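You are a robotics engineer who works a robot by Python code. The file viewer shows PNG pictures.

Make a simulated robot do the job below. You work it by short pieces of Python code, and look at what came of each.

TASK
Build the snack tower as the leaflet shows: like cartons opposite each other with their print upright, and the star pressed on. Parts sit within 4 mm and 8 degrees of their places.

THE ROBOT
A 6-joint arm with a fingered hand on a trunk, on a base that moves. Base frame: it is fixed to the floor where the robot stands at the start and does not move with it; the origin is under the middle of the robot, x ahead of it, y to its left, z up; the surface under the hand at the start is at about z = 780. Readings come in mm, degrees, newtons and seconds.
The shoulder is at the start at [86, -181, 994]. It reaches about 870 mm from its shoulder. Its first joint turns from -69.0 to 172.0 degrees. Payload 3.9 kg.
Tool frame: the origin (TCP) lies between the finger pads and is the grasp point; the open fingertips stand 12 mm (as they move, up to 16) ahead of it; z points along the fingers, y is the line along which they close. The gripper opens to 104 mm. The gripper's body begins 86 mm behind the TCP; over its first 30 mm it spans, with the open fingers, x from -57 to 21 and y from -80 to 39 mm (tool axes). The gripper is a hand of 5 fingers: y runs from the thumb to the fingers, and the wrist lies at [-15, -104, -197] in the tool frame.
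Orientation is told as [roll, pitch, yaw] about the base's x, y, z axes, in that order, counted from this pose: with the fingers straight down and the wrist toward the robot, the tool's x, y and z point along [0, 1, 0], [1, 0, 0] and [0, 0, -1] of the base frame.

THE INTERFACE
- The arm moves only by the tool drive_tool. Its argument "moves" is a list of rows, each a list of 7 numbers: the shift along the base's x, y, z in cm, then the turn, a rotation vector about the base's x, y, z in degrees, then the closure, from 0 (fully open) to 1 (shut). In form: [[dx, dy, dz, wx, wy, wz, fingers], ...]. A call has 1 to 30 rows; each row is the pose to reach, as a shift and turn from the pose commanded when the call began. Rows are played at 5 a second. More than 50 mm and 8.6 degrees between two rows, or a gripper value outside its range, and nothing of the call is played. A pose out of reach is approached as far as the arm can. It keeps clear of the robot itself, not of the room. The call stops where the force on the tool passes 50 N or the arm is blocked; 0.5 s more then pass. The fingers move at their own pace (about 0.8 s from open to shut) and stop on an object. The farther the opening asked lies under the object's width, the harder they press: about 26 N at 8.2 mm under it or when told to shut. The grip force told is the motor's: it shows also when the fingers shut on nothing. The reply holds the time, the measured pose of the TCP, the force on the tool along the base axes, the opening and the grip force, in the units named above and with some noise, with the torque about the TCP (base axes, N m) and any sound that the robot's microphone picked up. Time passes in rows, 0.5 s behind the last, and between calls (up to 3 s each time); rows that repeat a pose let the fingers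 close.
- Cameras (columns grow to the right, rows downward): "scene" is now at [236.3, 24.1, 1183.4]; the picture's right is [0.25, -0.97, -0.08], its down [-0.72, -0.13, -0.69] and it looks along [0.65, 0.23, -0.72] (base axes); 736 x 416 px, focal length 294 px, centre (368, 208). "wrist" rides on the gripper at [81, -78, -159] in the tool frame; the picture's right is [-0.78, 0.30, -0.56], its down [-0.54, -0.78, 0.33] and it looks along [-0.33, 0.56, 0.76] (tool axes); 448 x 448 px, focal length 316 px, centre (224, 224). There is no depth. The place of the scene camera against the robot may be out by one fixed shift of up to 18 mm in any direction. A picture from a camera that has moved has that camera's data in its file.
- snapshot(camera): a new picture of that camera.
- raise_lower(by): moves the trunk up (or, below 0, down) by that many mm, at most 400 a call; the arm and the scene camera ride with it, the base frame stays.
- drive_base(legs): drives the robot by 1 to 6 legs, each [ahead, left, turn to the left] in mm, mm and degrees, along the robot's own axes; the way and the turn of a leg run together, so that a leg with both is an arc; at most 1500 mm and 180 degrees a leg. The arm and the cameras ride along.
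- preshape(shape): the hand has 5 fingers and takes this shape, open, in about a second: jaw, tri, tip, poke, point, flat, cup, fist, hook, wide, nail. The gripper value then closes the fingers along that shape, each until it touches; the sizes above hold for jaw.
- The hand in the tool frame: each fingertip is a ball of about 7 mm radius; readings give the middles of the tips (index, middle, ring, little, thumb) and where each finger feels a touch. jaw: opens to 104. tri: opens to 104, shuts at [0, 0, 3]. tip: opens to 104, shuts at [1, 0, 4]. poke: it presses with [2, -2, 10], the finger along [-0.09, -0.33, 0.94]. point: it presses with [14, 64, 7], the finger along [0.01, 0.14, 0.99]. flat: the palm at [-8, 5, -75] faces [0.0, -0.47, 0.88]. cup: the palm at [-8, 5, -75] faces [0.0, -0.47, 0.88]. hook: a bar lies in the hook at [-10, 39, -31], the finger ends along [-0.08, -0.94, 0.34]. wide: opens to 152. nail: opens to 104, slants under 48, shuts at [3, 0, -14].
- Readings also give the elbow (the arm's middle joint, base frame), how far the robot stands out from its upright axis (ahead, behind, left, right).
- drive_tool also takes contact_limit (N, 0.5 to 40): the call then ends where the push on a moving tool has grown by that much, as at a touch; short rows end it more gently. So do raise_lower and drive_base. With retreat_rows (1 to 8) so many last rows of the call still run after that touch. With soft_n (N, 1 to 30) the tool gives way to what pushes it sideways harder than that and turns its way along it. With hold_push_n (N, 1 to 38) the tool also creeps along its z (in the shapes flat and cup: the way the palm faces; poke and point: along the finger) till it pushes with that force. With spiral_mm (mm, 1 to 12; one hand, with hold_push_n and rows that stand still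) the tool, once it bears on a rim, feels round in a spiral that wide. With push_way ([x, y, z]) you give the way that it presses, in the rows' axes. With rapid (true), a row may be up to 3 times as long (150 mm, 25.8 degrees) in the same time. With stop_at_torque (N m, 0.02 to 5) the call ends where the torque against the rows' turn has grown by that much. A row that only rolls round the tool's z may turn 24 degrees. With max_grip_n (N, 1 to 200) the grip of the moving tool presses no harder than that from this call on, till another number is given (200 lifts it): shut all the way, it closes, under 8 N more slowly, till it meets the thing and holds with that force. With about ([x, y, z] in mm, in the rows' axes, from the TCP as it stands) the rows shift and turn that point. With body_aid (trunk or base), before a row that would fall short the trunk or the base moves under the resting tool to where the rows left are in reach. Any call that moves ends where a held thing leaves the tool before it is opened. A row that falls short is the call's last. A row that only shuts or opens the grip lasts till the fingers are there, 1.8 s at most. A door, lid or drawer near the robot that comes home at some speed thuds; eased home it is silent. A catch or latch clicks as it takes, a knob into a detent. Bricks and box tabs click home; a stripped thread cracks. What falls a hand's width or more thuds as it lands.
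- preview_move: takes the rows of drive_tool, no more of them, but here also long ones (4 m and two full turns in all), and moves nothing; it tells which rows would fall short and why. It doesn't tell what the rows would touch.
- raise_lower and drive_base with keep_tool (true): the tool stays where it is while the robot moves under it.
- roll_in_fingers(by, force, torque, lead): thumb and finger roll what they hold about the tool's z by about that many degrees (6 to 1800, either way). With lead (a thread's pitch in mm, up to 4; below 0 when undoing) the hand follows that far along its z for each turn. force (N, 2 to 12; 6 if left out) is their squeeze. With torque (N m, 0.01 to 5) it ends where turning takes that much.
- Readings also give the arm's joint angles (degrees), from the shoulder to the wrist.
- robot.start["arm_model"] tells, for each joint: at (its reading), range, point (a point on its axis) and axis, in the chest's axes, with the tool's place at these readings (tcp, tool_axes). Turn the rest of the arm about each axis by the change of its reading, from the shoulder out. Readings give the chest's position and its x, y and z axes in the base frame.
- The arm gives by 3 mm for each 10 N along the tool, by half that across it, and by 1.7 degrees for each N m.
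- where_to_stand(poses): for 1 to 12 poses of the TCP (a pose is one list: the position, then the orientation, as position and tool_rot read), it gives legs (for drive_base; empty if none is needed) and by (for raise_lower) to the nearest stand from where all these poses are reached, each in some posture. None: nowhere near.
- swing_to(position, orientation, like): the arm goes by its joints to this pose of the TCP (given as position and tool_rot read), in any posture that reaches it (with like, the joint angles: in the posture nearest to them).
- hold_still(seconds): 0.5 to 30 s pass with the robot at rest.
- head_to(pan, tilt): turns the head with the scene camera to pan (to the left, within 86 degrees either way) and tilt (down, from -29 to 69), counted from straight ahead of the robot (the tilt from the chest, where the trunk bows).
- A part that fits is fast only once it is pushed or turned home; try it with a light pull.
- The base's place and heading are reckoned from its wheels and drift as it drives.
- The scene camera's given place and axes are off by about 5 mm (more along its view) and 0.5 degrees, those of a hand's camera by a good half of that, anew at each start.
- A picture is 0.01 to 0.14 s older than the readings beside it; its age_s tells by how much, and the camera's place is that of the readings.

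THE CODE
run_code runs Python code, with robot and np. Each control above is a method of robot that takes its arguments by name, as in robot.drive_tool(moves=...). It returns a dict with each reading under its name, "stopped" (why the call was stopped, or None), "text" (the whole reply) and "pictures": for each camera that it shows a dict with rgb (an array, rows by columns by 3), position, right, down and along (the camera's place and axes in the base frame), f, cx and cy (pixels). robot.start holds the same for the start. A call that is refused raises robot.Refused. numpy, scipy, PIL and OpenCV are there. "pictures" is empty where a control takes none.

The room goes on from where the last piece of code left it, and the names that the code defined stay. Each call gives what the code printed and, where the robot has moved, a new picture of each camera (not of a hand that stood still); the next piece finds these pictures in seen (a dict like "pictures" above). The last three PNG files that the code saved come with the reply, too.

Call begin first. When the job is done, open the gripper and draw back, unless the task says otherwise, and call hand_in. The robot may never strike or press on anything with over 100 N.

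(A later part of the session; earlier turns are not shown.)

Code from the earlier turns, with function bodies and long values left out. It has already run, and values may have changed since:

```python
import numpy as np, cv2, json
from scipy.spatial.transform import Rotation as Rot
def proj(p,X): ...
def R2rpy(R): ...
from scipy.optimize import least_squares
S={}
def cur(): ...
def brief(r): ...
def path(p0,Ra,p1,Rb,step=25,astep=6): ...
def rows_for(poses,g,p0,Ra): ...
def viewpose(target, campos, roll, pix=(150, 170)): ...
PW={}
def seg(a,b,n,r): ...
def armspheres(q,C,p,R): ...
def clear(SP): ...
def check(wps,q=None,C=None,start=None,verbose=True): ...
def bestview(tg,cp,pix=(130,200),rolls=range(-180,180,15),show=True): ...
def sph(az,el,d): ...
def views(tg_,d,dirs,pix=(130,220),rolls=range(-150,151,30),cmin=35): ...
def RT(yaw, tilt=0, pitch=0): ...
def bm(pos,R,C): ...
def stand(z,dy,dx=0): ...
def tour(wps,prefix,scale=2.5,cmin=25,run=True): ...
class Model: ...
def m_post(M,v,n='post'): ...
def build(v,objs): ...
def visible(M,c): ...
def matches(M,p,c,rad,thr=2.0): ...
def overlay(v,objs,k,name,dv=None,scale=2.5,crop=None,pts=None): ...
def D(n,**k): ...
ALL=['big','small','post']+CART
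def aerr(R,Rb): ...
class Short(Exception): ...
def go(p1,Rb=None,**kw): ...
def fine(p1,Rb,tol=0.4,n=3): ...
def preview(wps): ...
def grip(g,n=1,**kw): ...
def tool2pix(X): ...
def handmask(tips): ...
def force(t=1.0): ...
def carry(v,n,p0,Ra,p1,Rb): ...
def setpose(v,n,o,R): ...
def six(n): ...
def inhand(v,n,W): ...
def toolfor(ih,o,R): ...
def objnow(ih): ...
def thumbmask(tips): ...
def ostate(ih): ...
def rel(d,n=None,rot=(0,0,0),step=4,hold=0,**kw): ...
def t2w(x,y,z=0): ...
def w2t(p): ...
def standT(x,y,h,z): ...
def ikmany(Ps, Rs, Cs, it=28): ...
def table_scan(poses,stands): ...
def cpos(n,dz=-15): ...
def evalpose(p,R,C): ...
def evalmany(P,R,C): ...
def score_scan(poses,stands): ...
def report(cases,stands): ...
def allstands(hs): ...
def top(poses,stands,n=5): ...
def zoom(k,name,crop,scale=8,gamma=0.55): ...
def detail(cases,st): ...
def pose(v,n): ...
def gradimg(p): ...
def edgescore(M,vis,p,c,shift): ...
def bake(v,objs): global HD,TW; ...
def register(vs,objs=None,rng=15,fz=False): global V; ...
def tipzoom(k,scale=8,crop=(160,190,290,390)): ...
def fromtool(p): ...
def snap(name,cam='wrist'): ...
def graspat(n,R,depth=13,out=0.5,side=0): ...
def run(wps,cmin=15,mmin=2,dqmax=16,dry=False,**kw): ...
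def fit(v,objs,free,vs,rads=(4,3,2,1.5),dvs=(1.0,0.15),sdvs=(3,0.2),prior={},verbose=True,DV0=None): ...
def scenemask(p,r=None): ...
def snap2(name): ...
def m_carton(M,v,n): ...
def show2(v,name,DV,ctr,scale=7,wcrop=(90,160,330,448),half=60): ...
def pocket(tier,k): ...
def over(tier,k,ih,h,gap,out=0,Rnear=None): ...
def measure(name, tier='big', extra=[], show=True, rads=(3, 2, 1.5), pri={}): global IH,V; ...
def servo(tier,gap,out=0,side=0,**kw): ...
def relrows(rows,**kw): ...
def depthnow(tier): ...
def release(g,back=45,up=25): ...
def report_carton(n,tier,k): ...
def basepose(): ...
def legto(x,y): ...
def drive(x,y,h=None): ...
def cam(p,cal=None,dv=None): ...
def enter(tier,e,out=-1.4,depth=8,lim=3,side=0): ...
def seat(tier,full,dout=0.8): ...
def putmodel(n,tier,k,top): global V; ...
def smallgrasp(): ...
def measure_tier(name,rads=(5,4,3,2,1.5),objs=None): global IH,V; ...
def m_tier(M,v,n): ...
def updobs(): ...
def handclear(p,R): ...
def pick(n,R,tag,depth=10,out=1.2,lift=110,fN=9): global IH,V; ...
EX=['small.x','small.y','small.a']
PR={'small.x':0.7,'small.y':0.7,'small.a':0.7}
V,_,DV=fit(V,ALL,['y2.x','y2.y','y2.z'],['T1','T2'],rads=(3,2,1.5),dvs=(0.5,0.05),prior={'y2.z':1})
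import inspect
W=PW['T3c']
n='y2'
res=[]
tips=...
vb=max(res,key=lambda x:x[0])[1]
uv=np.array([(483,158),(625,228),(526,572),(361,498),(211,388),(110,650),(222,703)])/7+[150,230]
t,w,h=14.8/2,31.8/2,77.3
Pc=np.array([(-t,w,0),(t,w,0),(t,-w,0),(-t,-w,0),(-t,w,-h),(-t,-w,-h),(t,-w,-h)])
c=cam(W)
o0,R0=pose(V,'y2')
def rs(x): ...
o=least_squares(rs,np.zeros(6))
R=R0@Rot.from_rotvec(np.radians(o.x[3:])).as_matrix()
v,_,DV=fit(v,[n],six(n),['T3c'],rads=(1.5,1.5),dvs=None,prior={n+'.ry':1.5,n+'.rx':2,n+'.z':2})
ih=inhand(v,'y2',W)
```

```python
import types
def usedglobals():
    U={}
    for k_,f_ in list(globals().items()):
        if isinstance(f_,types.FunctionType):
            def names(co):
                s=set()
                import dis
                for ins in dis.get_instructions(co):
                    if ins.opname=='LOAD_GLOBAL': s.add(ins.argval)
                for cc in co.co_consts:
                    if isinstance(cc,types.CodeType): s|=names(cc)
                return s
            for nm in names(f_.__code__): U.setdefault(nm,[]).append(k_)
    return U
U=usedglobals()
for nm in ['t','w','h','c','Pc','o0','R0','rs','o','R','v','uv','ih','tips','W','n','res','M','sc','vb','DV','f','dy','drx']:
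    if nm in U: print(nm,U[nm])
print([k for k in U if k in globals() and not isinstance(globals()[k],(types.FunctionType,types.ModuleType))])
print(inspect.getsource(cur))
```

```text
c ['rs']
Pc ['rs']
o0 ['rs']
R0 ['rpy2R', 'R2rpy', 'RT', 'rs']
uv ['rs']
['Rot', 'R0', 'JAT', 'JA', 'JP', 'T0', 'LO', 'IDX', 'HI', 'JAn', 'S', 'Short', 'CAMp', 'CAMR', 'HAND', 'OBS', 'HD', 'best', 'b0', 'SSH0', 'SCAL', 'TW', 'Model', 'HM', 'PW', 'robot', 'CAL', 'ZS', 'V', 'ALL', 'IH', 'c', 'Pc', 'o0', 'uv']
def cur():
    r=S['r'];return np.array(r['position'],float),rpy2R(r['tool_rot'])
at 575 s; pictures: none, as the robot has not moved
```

```python
R0=np.array([[0,1,0],[1,0,0],[0,0,-1.]])
print(cur(),W['tp'],W['tR'], aerr(cur()[1],W['tR']), aerr(RT(90,10),cur()[1]))
V=v;IH=inhand(V,'y2',W);print(IH[0],ostate(IH))
ph,Rh=over('small',0,IH,77.3,20,out=7,Rnear=RT(90,10));print(ph,R2rpy(Rh))
p_,R_=cur()
wps=[(np.r_[p_[:2],ph[2]+10],Rh),(ph+[0,0,10]+pocket('small',0)[1][:,0]*25,Rh),(ph,Rh)]
run(wps,dry=True,cmin=10)
print(pocket('small',0))
```

```text
(array([652.9, 141.1, 973.2]), array([[-1. , -0.2, -0.2],
       [-0.2,  1. , -0. ],
       [ 0.2,  0. , -1. ]])) [653.7 140.7 973.6] [[-1.  -0.2 -0.2]
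 [-0.2  1.  -0. ]
 [ 0.2  0.  -1. ]] [ 0.1  0.1 -0. ] [-0.4  0.1  0.1]
[ 1.  -1.7 -4.3] ([652.9, 139.4, 977.6], [9.7, 1.3, -0.2])
[ 543.1  129.  1034.8] [10.   0.9 97.4]
   [ 653.  141. 1045.] [10.  1. 97.] q [ 26.  47.   0.  88.  77. -93. -33.] marg 22 dq 3 arm post 174 hand big 103
   [ 568.  133. 1045.] [10.  1. 97.] q [  9.  56.   0. 112.  83. -80. -18.] marg 25 dq 6 arm post 153 hand small 49
   [ 543.  129. 1035.] [10.  1. 97.] q [  3.  58.   0. 117.  82. -75. -15.] marg 27 dq 3 arm post 135 hand post 26
(array([536.1, 126.3, 941.9]), array([[ 1. , -0.1,  0. ],
       [ 0.1,  1. ,  0. ],
       [ 0. ,  0. ,  1. ]]))
at 575 s; pictures: scene, wrist
```

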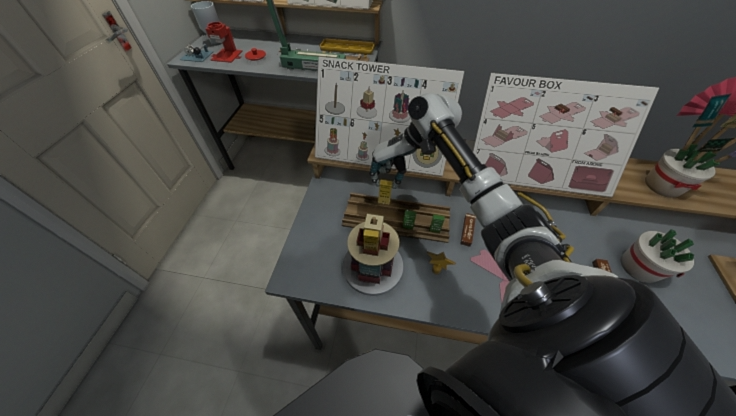

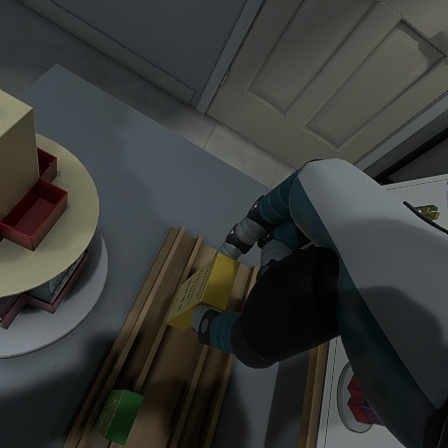

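```python
run(wps[:2],cmin=10)
W=snap('T4');V=setpose(V,'y2',W['tp']+W['tR']@IH[0],W['tR']@IH[1])
DV=register(['T4'],rng=6)
overlay(V,ALL,'T4','w.png',DV['T4'],scale=2.2);
EX,PR
```

```text
[ 653.  141. 1045.] [10.  1. 97.] q [ 26.  47.   0.  88.  77. -93. -33.] marg 22 dq 3 arm post 174 hand big 103
   [ 568.  133. 1045.] [10.  1. 97.] q [  9.  56.   0. 112.  83. -80. -18.] marg 25 dq 6 arm post 153 hand small 49
at [ 567.2  134.4 1042.3] [10.1  1.  97.2] [  8.  56.   0. 112.  82. -80. -17.] gap 26.0
coarse (np.float64(1744.9097413727868), np.float64(0.0), np.float64(0.0))
T4 236 held pts 0 med|e| 0.22 [0.16, -0.16, -0.32, 0.04, -0.01, 0.03]
W.x -0.2(0.7), W.y 0.0(0.8), W.a 0.1(0.1)
at 579 s; pictures: scene, wrist, w.png
```

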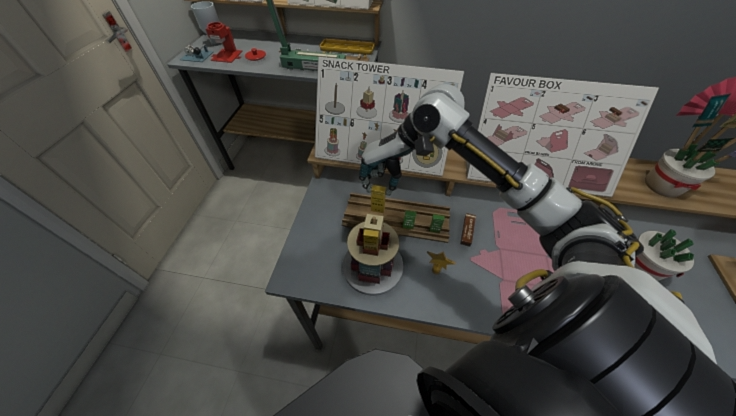

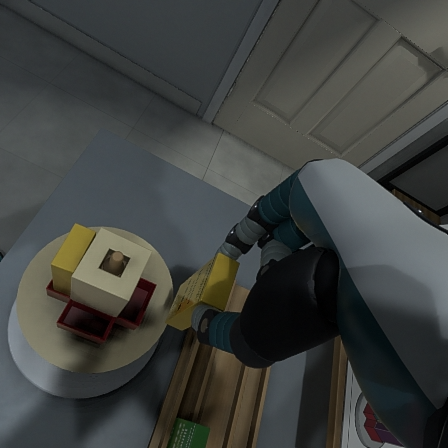

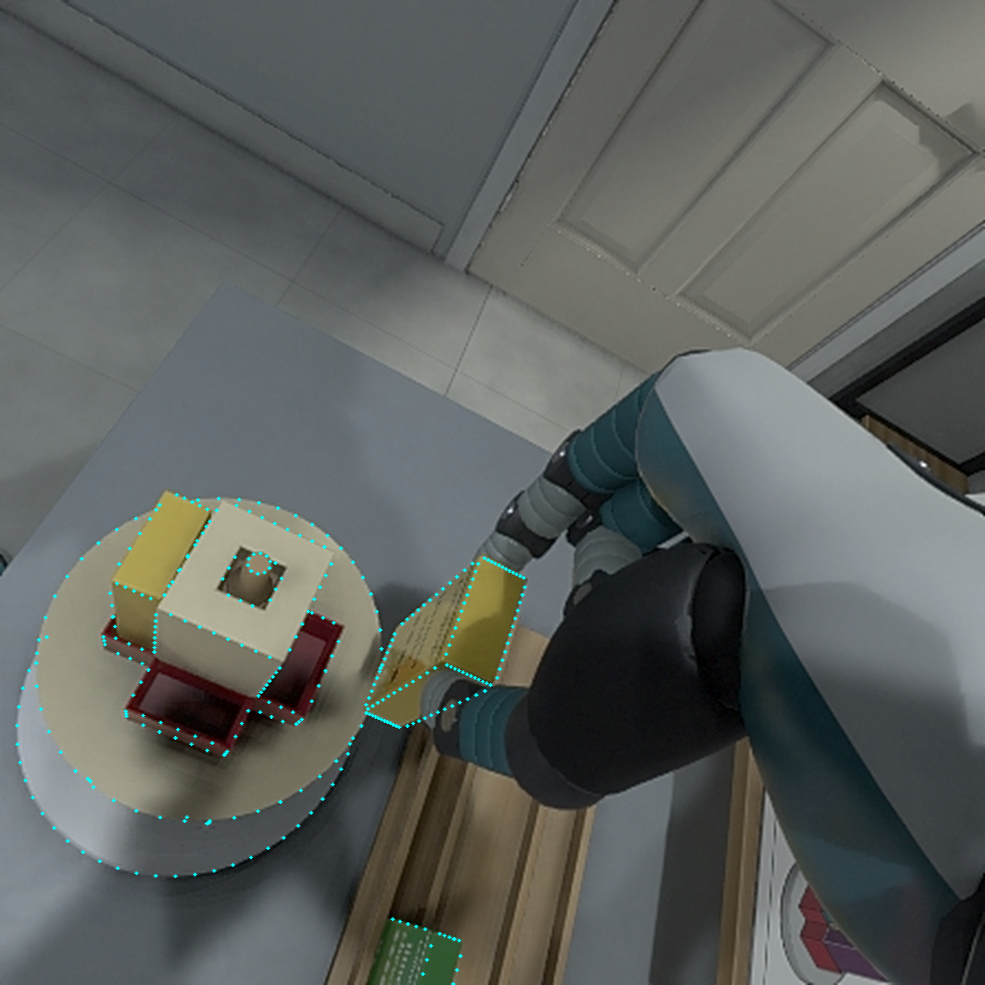

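```python
print(EX,PR)
ph,Rh=over('small',0,IH,77.3,20,out=7,Rnear=RT(90,10))
run([(ph,Rh)],cmin=10,step=8,contact_limit=4)
S['k']=0
e=measure('T5','small',extra=EX,pri=PR)
```

```text
['small.x', 'small.y', 'small.a'] {'small.x': 0.7, 'small.y': 0.7, 'small.a': 0.7}
   [ 543.  129. 1035.] [10.  1. 98.] q [  4.  58.   0. 117.  82. -75. -16.] marg 27 dq 3 arm post 135 hand post 26
at [ 542.5  127.6 1034.7] [10.   1.  97.6] [  2.  60.   0. 118.  83. -74. -15.] gap 26.0
T5 316 held pts 82 med|e| 0.21 [0.0, 0.0, -0.0, 0.05, 0.02, 0.01]
T5s 444 held pts 64 med|e| 0.27 [-0.48, 3.15, 0.89, -0.04, -0.05, 0.02]
y2.x 543.2(0.2), y2.y 124.8(0.4), y2.z 1039.5(0.6), y2.a 8.0(0.4), y2.rx -0.1(0.2), y2.ry 0.5(0.2), W.x 0.4(0.2), W.y 0.3(0.2), W.z -0.4(0.3), W.a -0.1(0.1), small.x 508.4(0.1), small.y 122.2(0.1), small.a 8.7(0.2)
bottom in pocket frame (out,side,up) [ 6.2 -3.1 20.7] yaw,rx,ry [-0.6 -0.1  0.5]
at 581 s; pictures: scene, wrist, o.png
```

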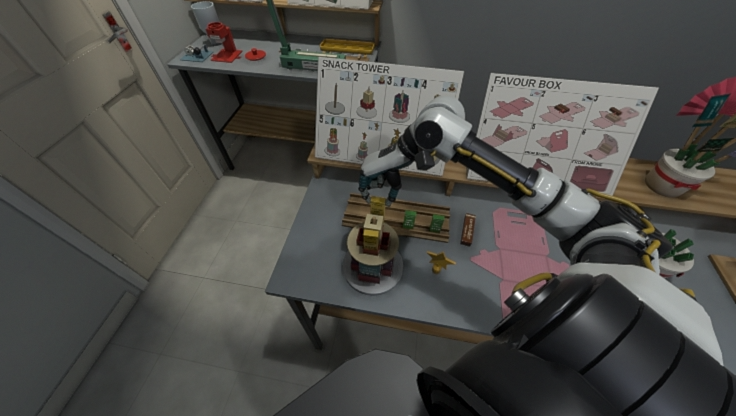

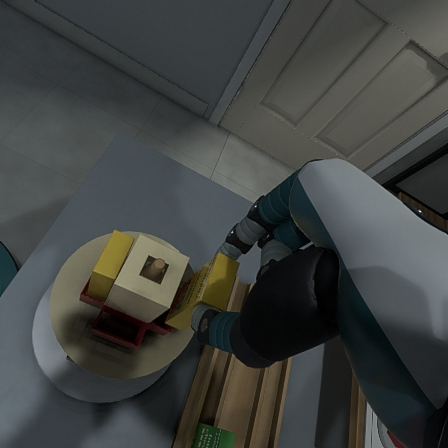

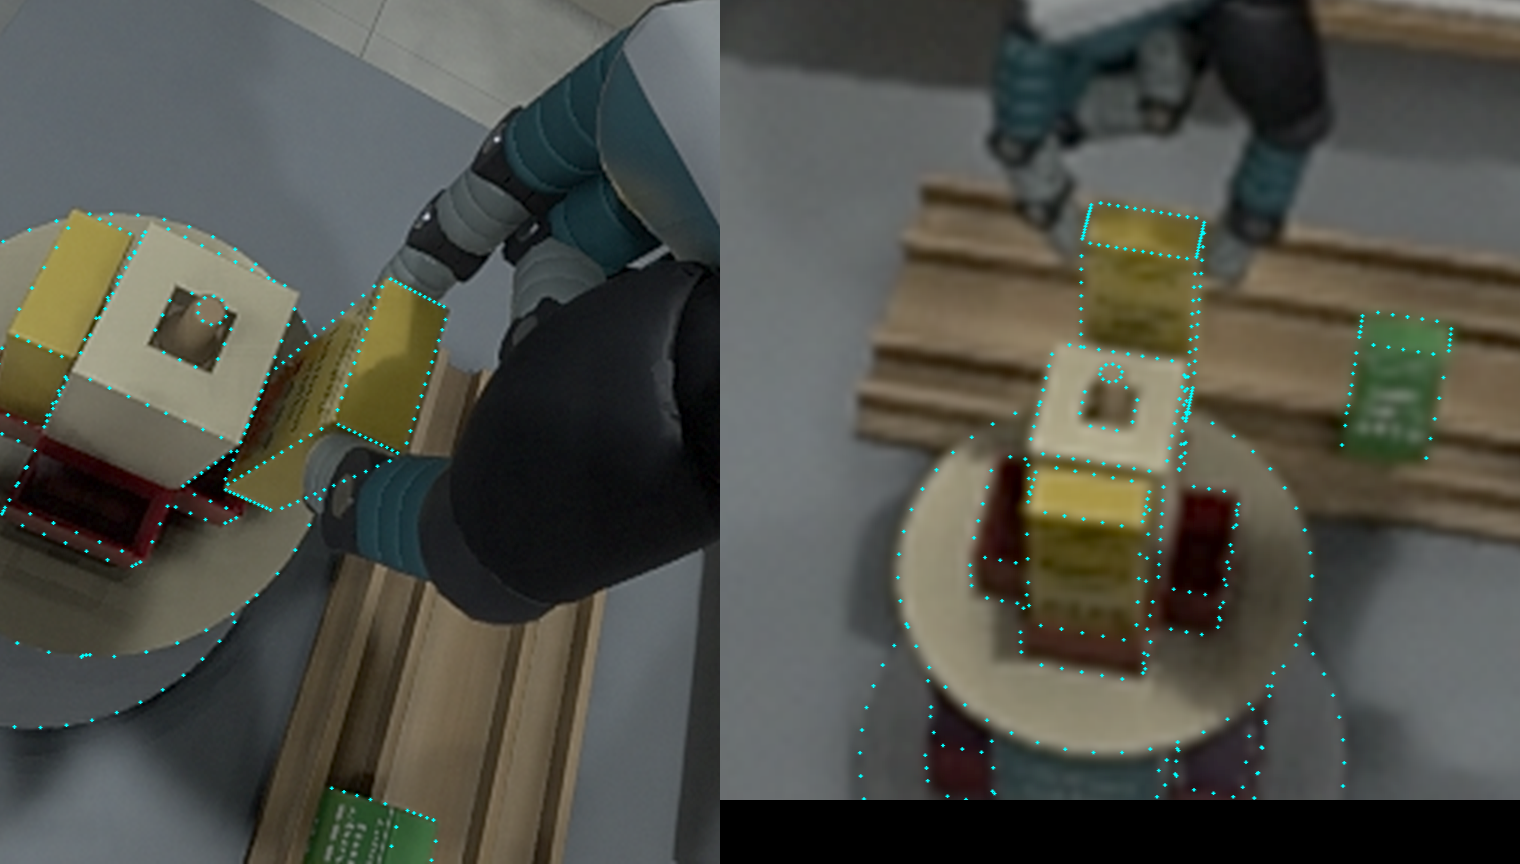

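```python
servo('small',5,out=0.3)
e=measure('T6','small',extra=EX,pri=PR)
```

```text
moved [ -6.9   2.  -15.7] None F [-0.3 -0.1  0.2]
T6 303 held pts 61 med|e| 0.20 [0.0, 0.0, 0.0, 0.03, 0.01, 0.01]
T6s 409 held pts 32 med|e| 0.27 [-0.82, 3.39, -0.59, -0.03, -0.06, 0.04]
y2.x 535.8(0.2), y2.y 126.6(0.4), y2.z 1025.7(0.6), y2.a 8.0(0.4), y2.rx 0.1(0.2), y2.ry -0.0(0.4), W.x -0.8(0.2), W.y 0.2(0.2), W.z 0.2(0.3), W.a -0.0(0.1), small.x 508.8(0.1), small.y 122.6(0.1), small.a 8.2(0.2)
bottom in pocket frame (out,side,up) [ 0.6 -0.1  6.7] yaw,rx,ry [-0.2  0.1 -0. ]
at 583 s; pictures: scene, wrist, o.png
```

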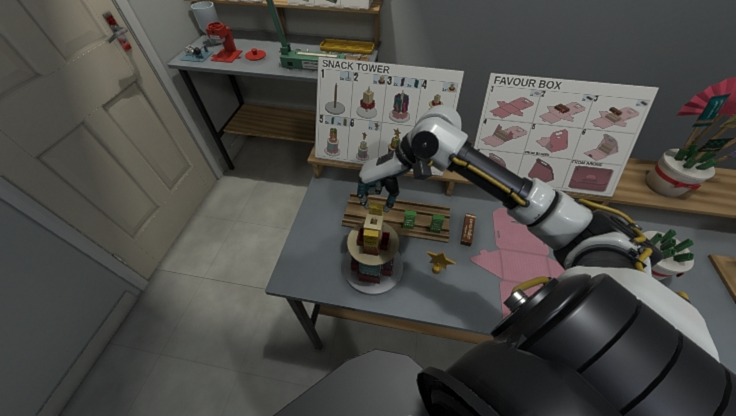

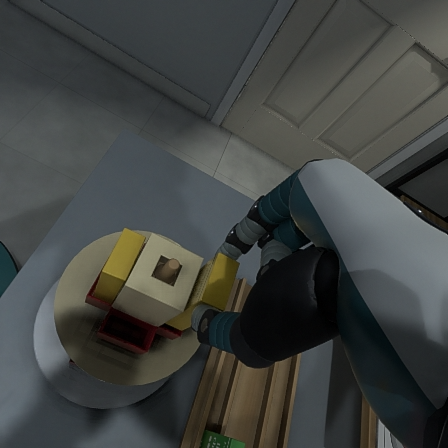

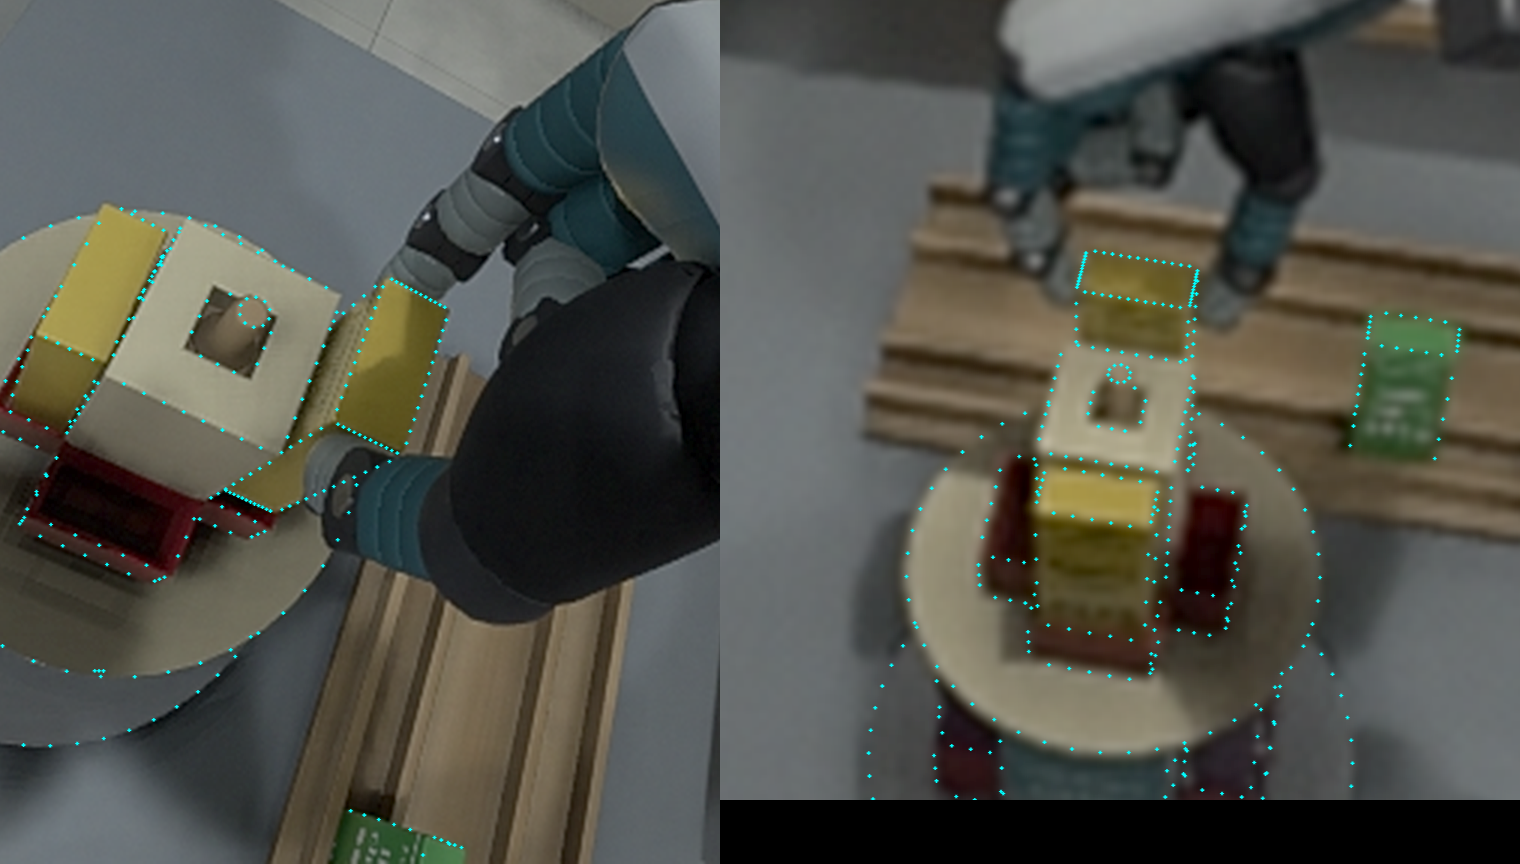

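```python
r=enter('small',e,out=-0.8,depth=6,lim=2.5)
e=measure('T7','small',extra=EX,pri=PR)
```

```text
enter None [-0.1 -0.1 -0. ] [0.0, 0.0, 0.01] [-0.6 -1.  -6.4]
T7 271 held pts 45 med|e| 0.26 [0.0, -0.0, -0.0, 0.03, -0.01, 0.03]
T7s 406 held pts 28 med|e| 0.27 [-0.14, 2.8, -1.01, -0.06, -0.09, 0.06]
y2.x 535.3(0.2), y2.y 125.7(0.4), y2.z 1013.0(0.6), y2.a 9.0(0.5), y2.rx 0.0(0.5), y2.ry -0.0(0.6), W.x 0.2(0.2), W.y -0.2(0.2), W.z 0.0(0.3), W.a 0.0(0.1), small.x 508.2(0.1), small.y 122.8(0.1), small.a 8.5(0.2)
bottom in pocket frame (out,side,up) [-0.4 -0.8 -6.1] yaw,rx,ry [ 0.5  0.  -0. ]
at 586 s; pictures: scene, wrist, o.png
```

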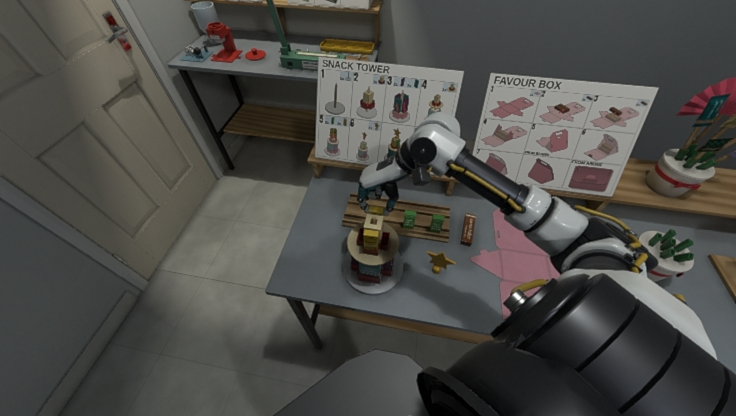

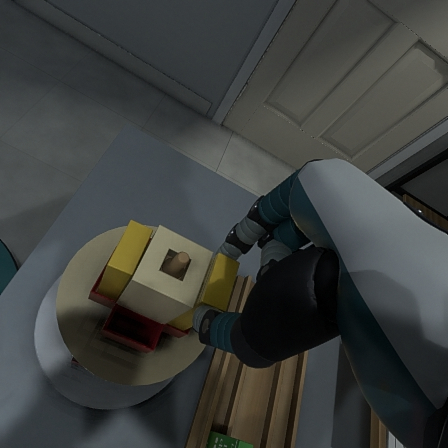

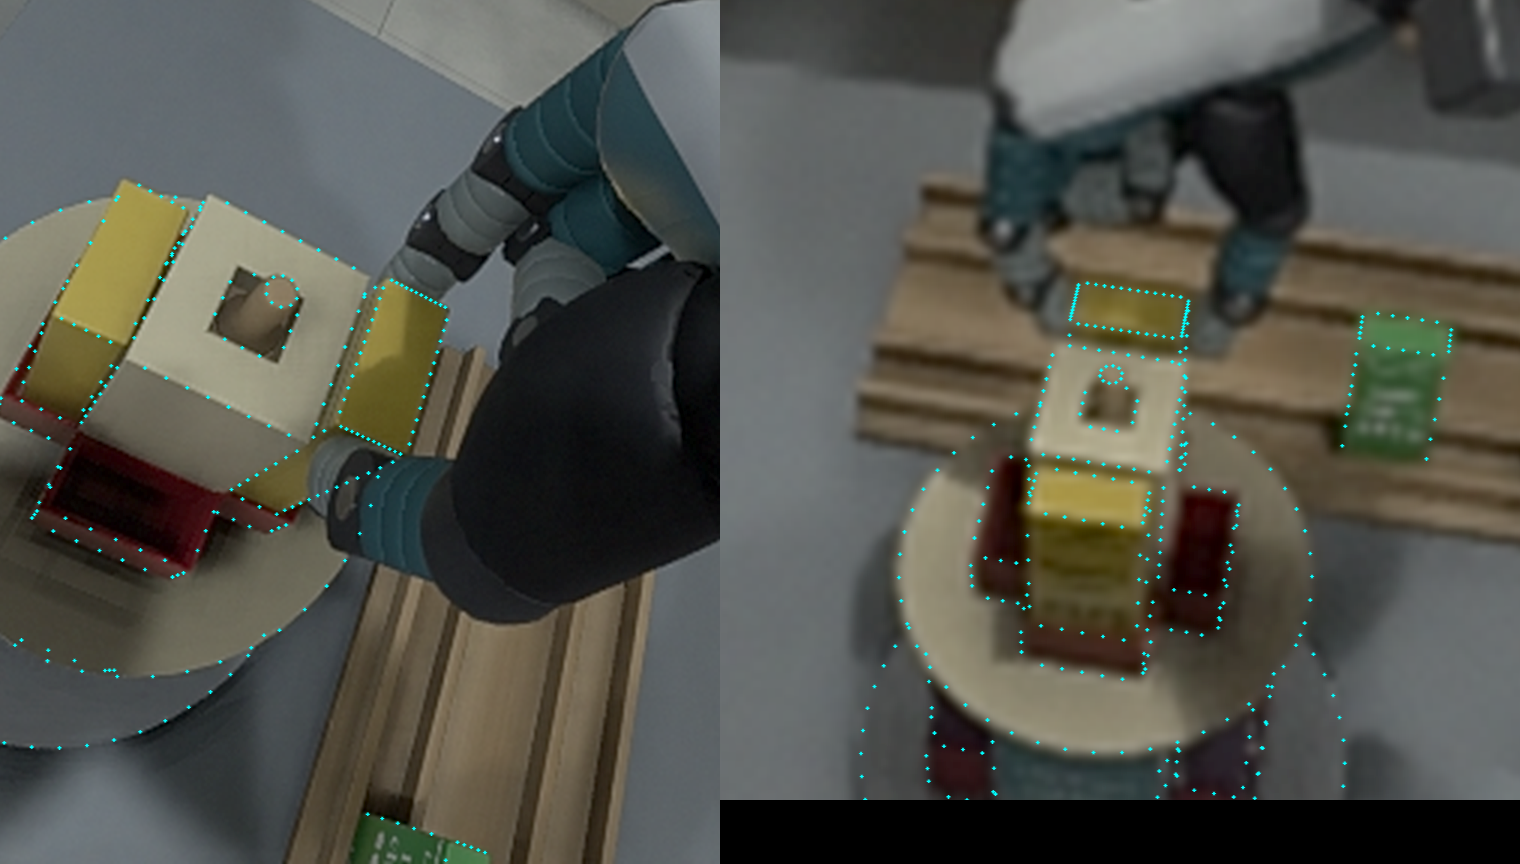

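```python
d,F=seat('small',22,dout=0.4)
e=measure('T8','small',extra=EX,pri=PR)
```

```text
seat None [ 0.2 -0.5  0.5] [  0.7   0.1 -22.4]
seat2 None [0.5 0.5 2.9] [  0.3   0.2 -22.8]
T8 257 held pts 40 med|e| 0.20 [0.0, 0.0, 0.0, 0.05, -0.0, 0.03]
T8s 386 held pts 19 med|e| 0.25 [-0.82, 2.88, -0.43, -0.04, -0.04, 0.03]
y2.x 536.1(0.2), y2.y 127.1(0.4), y2.z 996.6(0.7), y2.a 8.8(0.5), y2.rx 0.0(0.5), y2.ry 0.7(1.2), W.x 0.1(0.2), W.y 0.1(0.2), W.z 0.2(0.2), W.a 0.0(0.1), small.x 508.4(0.1), small.y 122.5(0.1), small.a 8.6(0.2)
bottom in pocket frame (out,side,up) [ -0.5   0.3 -22.5] yaw,rx,ry [0.2 0.  0.7]
at 590 s; pictures: scene, wrist, o.png
```

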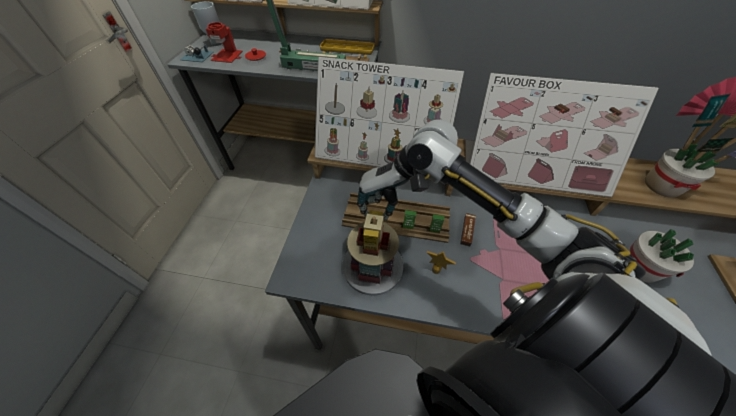

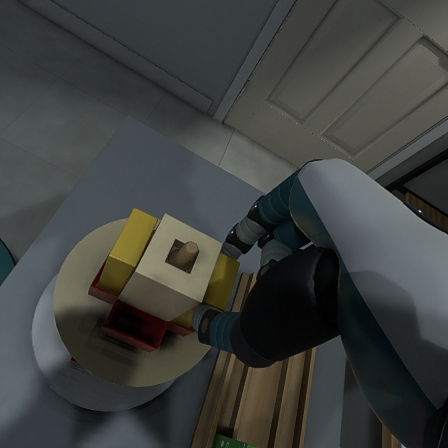

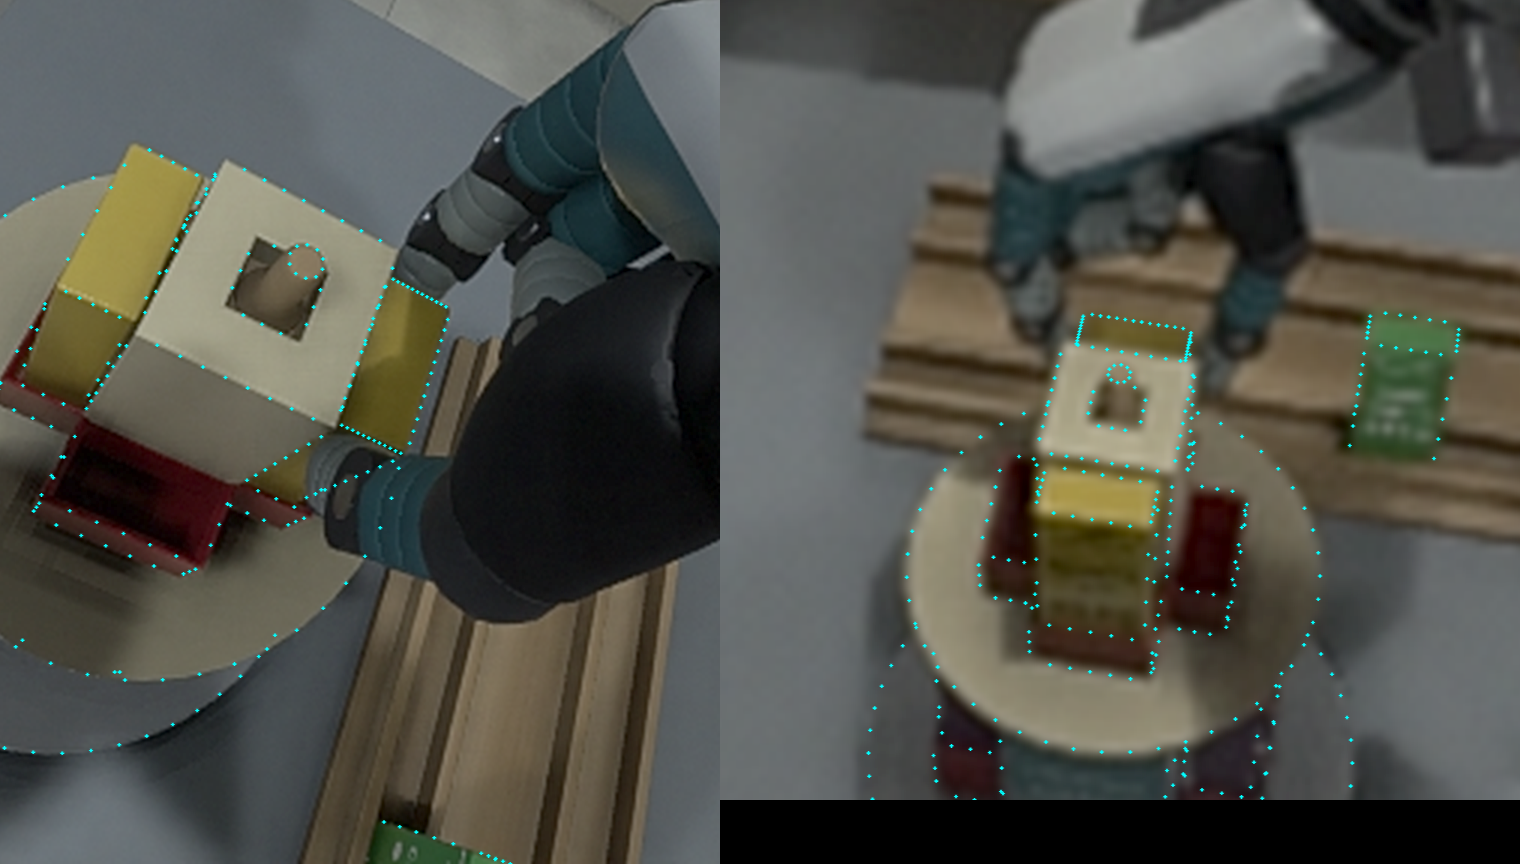

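```python
release(0.57,back=40,up=15)
putmodel('y2','small',0,55.8)
W=snap('T9');DV=register(['T9'],rng=3)
v,_,DV=fit(V,ALL,six('y2'),['T9'],rads=(2,1.5),dvs=(0.3,0.05),prior={'y2.rx':1,'y2.ry':1,'y2.z':1.5});V=v
report_carton('y2','small',0)
overlay(V,ALL,'T9','w.png',DV['T9'],scale=3.5,crop=(0,180,280,448));
```

```text
grip None gap 44.2 gf 0.1 F [0.0, -0.2, -0.1] tips [[-0.5, 29.2, 3.9], [-9.6, -4.2, -47.7], [-25.2, -7.3, -55.9], [-35.7, -8.0, -62.8], [-1.3, -31.1, 2.3]] []
go: None p [ 542.6  131.2 1044. ] err [0.3 0.4 1.1] rot [ 9.7  0.7 98.1] aerr [0. 0. 0.] F [-0.5, -0.1, -0.7] gap 44.2 0.0 q [  4.  60.   0. 118.  83. -75. -14.]
coarse (np.float64(1863.5550377335749), np.float64(0.0), np.float64(0.0))
T9 264 held pts 0 med|e| 0.26 [0.08, -0.08, -0.16, 0.07, -0.03, 0.05]
W.x -0.3(0.7), W.y 0.2(0.8), W.a 0.0(0.1)
T9 263 held pts 0 med|e| 0.27 [-0.02, -0.16, -0.03, 0.05, -0.02, 0.03]
y2.x 535.1(0.3), y2.y 126.9(0.5), y2.z 997.8(1.3), y2.a 9.3(1.5), y2.rx 0.0(0.8), y2.ry -0.0(0.8)
y2 top (out,side,up from rim) [-0.2 -0.1 55.9] yaw,rx,ry [ 0.7  0.  -0. ]
at 595 s; pictures: scene, wrist, w.png
```

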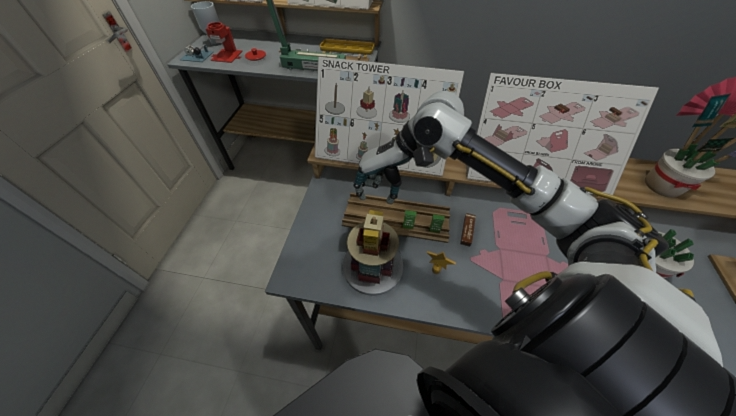

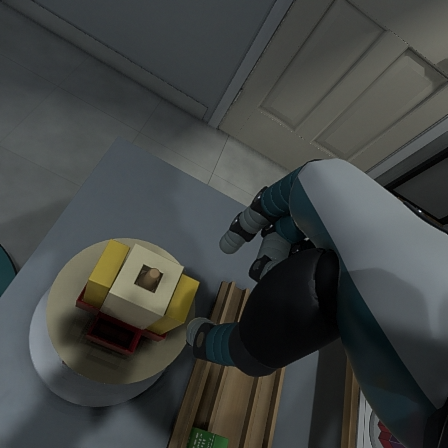

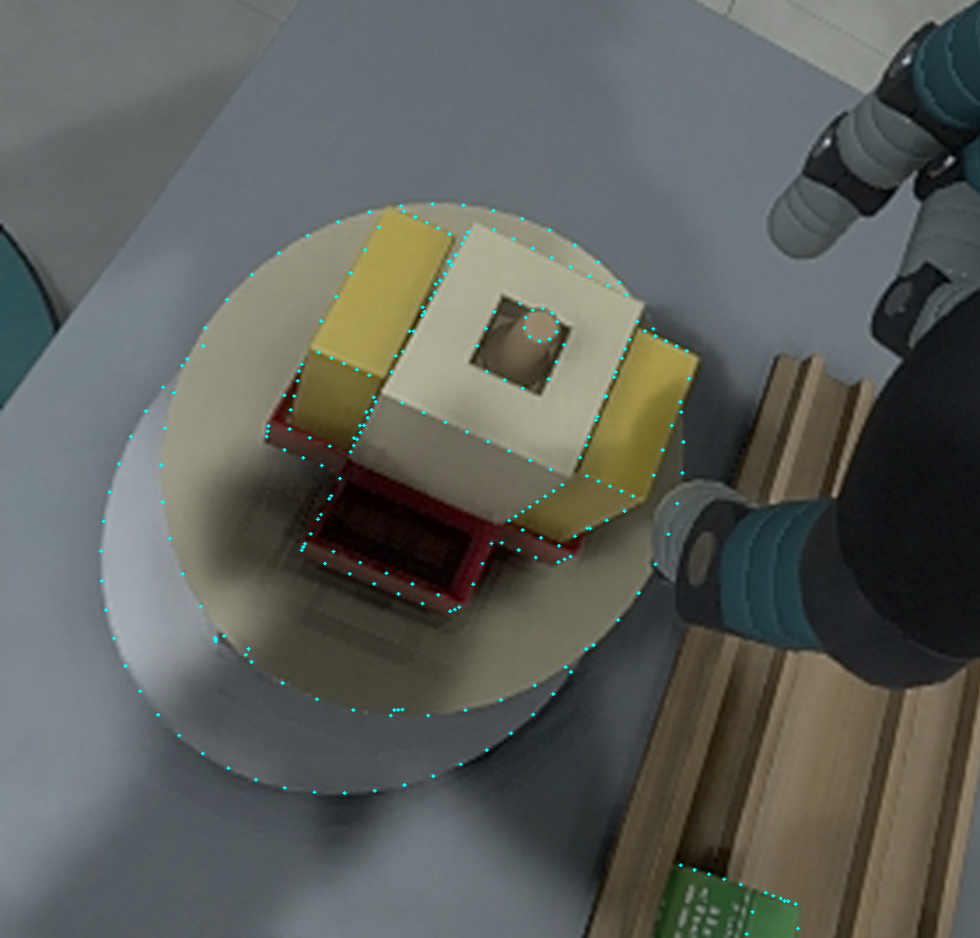

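```python
RC=RT(90,10);RA=RT(90,-15)
def pk(n,R,out): 
    g=graspat(n,R,10,out);return [(g,R),(g+[0,0,40],R),(g+[0,0,110],R)]
cases={'g1C':pk('g1',RC,-1.2),'g1A':pk('g1',RA,1.2),'g2C':pk('g2',RC,-1.2),'g2A':pk('g2',RA,1.2)}
bp=basepose();print(bp)
detail(cases,(bp[0][0],bp[0][1],bp[1]))
detail(cases,(-470,-65,38))
def pl(k,R):
    c_,Rk=pocket('small',k);g=c_+[0,0,55.8-10]-R@[0,-0.5,3.2];return [(g,R),(g+[0,0,45]+Rk[:,0]*7,R),(g+[0,0,60]+Rk[:,0]*30,R)]
cs2={'L-15':pl(1,RT(0,-15)),'R10':pl(3,RT(0,10))}
for st in [(-480,480,0),(-450,560,0),(-500,370,0),(-500,430,0)]: detail(cs2,st)
```

```text
(array([-471.1,  -61.3]), np.float64(45.89149026568824))
stand (np.float64(-471.14704301934484), np.float64(-61.31181095521002), np.float64(45.89149026568824)) [1000, 1070, 1140, 1210, 1280, 1346]
       g1C  -99  -99  -99   39   36   35
       g1A  -99  -99  -99  -99  -99   36
       g2C  -99  -99  -99  -99   21   37
       g2A  -99  -99  -99  -99  -99  -99
stand (-470, -65, 38) [1000, 1070, 1140, 1210, 1280, 1346]
       g1C   -5    4   10   13   17   21
       g1A  -99  -99  -99   29   34   41
       g2C  -99  -99   22   21   23   24
       g2A  -99  -99  -99  -99  -99   41
stand (-480, 480, 0) [1000, 1070, 1140, 1210, 1280, 1346]
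      L-15  -26  -13    0   10   20   29
       R10   22  -99  -99   37   45   47
stand (-450, 560, 0) [1000, 1070, 1140, 1210, 1280, 1346]
      L-15  -99  -99  -99  -99  -99   34
       R10   18  -99  -99   33   42   46
stand (-500, 370, 0) [1000, 1070, 1140, 1210, 1280, 1346]
      L-15  -31  -24  -14   -2    8   14
       R10  -11    6   21   28   35   40
stand (-500, 430, 0) [1000, 1070, 1140, 1210, 1280, 1346]
      L-15  -29  -21  -10    1   12   23
       R10   -9    7   23   31   39   44
at 595 s; pictures: none, as the robot has not moved
```

```python
pg=graspat('g2',RC,10,-1.2);p_,R_=cur()
wps=[(t2w([110,0,1050]) if False else np.r_[(p_+pocket('small',0)[1][:,0]*80)[:2],1050],RC),(np.r_[pg[:2],1000],RC),(pg+[0,0,42],RC)]
run(wps,dry=True,cmin=10)
run(wps,cmin=10)
W=snap('U0');DV=register(['U0'],rng=4)
v,_,DV=fit(V,ALL,['g2.x','g2.y','g2.z','g2.a'],['U0'],rads=(3,2,1.5),dvs=(0.3,0.05),prior={'g2.z':1,'g2.a':1.5});V=v
overlay(V,ALL,'U0','w.png',DV['U0'],scale=2.2);
```

```text
[ 621.  143. 1050.] [10.  0. 99.] q [ 21.  49.   0.  97.  81. -90. -29.] marg 25 dq 6 arm post 151 hand post 46
   [ 678.  -15. 1000.] [10.  0. 99.] q [ -4.  76.   0.  83. 113. -70. -57.] marg 29 dq 4 arm leaflet 187 hand small 95
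   [678. -15. 904.] [10.  0. 99.] q [  5.  58.   0.  71.  96. -76. -64.] marg 39 dq 5 arm leaflet 136 hand star 87
   [ 621.  143. 1050.] [10.  0. 99.] q [ 21.  49.   0.  97.  81. -90. -29.] marg 25 dq 6 arm post 151 hand post 46
   [ 678.  -15. 1000.] [10.  0. 99.] q [ -4.  76.   0.  83. 113. -70. -57.] marg 29 dq 4 arm leaflet 187 hand small 95
   [678. -15. 904.] [10.  0. 99.] q [  5.  58.   0.  71.  96. -76. -64.] marg 39 dq 5 arm leaflet 136 hand star 87
at [677.4 -16.1 903.1] [10.5  0.1 99.2] [  4.  59.   0.  72.  97. -76. -63.] gap 44.0
coarse (np.float64(1452.7373790663648), np.float64(2.0), np.float64(-2.5))
U0 233 held pts 0 med|e| 0.32 [0.77, -0.8, -1.53, 0.09, 0.05, 0.02]
W.x 0.4(0.8), W.y -0.5(0.8), W.a -0.0(0.1)
U0 236 held pts 0 med|e| 0.26 [0.55, -0.92, -0.71, 0.13, 0.04, 0.04]
g2.x 675.6(0.3), g2.y -16.1(0.4), g2.z 868.5(0.9), g2.a 8.5(0.7)
at 601 s; pictures: scene, wrist, w.png
```

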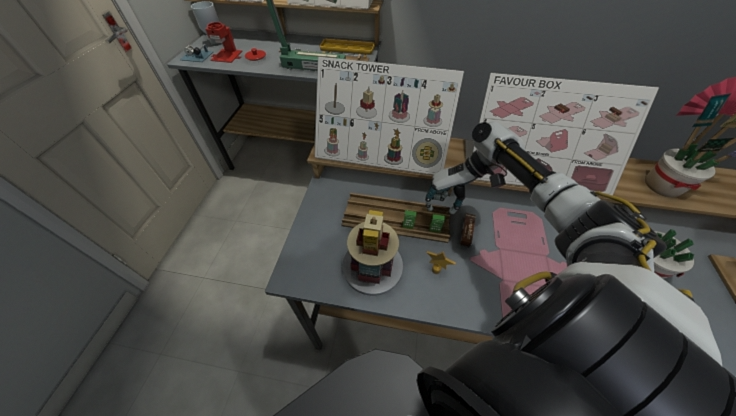

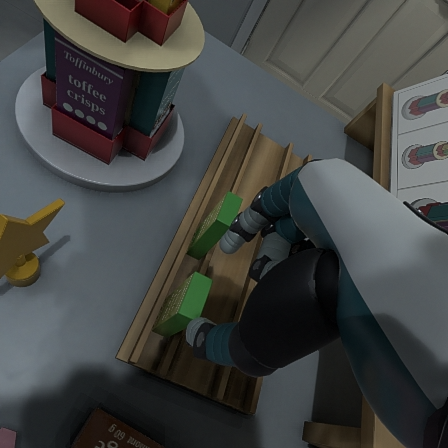

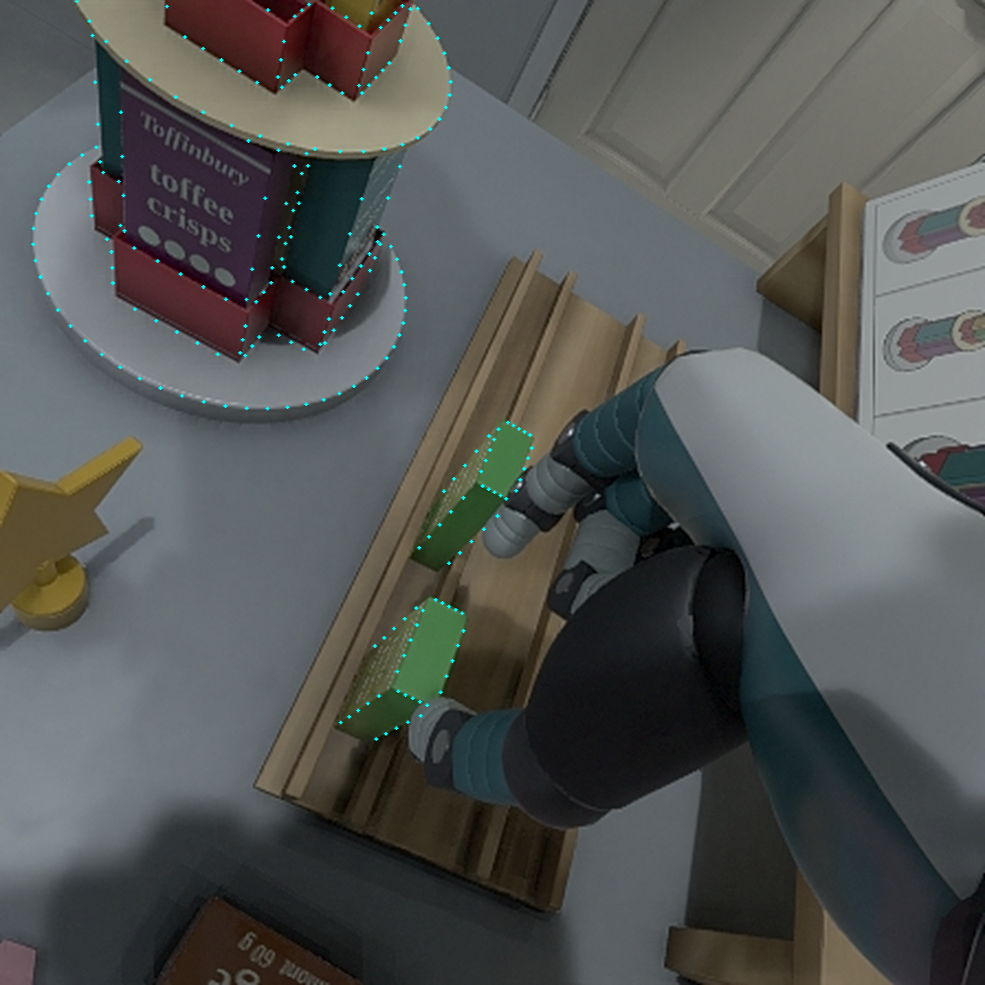

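```python
pick('g2',RC,'U1',out=-1.2)
```

```text
wanted shift [-0.7 -1.6 -0.5] [-0.9 -1.5 -0.5]
wanted shift [ 0.  -0.3  0.6] [-0.  -0.2  0.6]
grip None gap 26.0 gf 8.9 F [-0.5, 0.1, 0.1] tips [[0.9, 18.0, 3.8], [-8.2, -3.0, -56.8], [-24.8, -5.7, -63.9], [-35.4, -6.9, -69.7], [-0.2, -24.2, 3.5]] ['touch: [[1.0, 14.4, 3.7], -, -, -, [0.2, -17.6, 2.9]]']
U1b 86 held pts 86 med|e| 0.35 [-0.0, 0.0, 0.0, 0.0, -0.0, 0.0]
g2.x 675.0(0.2), g2.y -17.1(0.4), g2.z 869.5(0.7), g2.a 9.0(0.5), g2.rx -0.2(0.2), g2.ry -0.5(0.2)
[-0.4  0.1 -0.2]
[ 0.2 -0.   0. ]
U1c 79 held pts 79 med|e| 0.33 [-0.0, 0.0, 0.0, -0.0, -0.0, 0.0]
g2.x 674.4(0.2), g2.y -20.5(0.5), g2.z 981.0(0.8), g2.a 9.1(0.5), g2.rx -0.3(0.2), g2.ry 0.3(0.2)
in hand [ 4.2 -1.6 -8.8] ([674.7, -20.8, 980.8], [9.1, -0.3, 0.2]) tips in carton frame [[  1.1  19.7 -12.8]
 [  2.3 -22.5 -12.9]]
at 612 s; pictures: scene, wrist, w1.png
```

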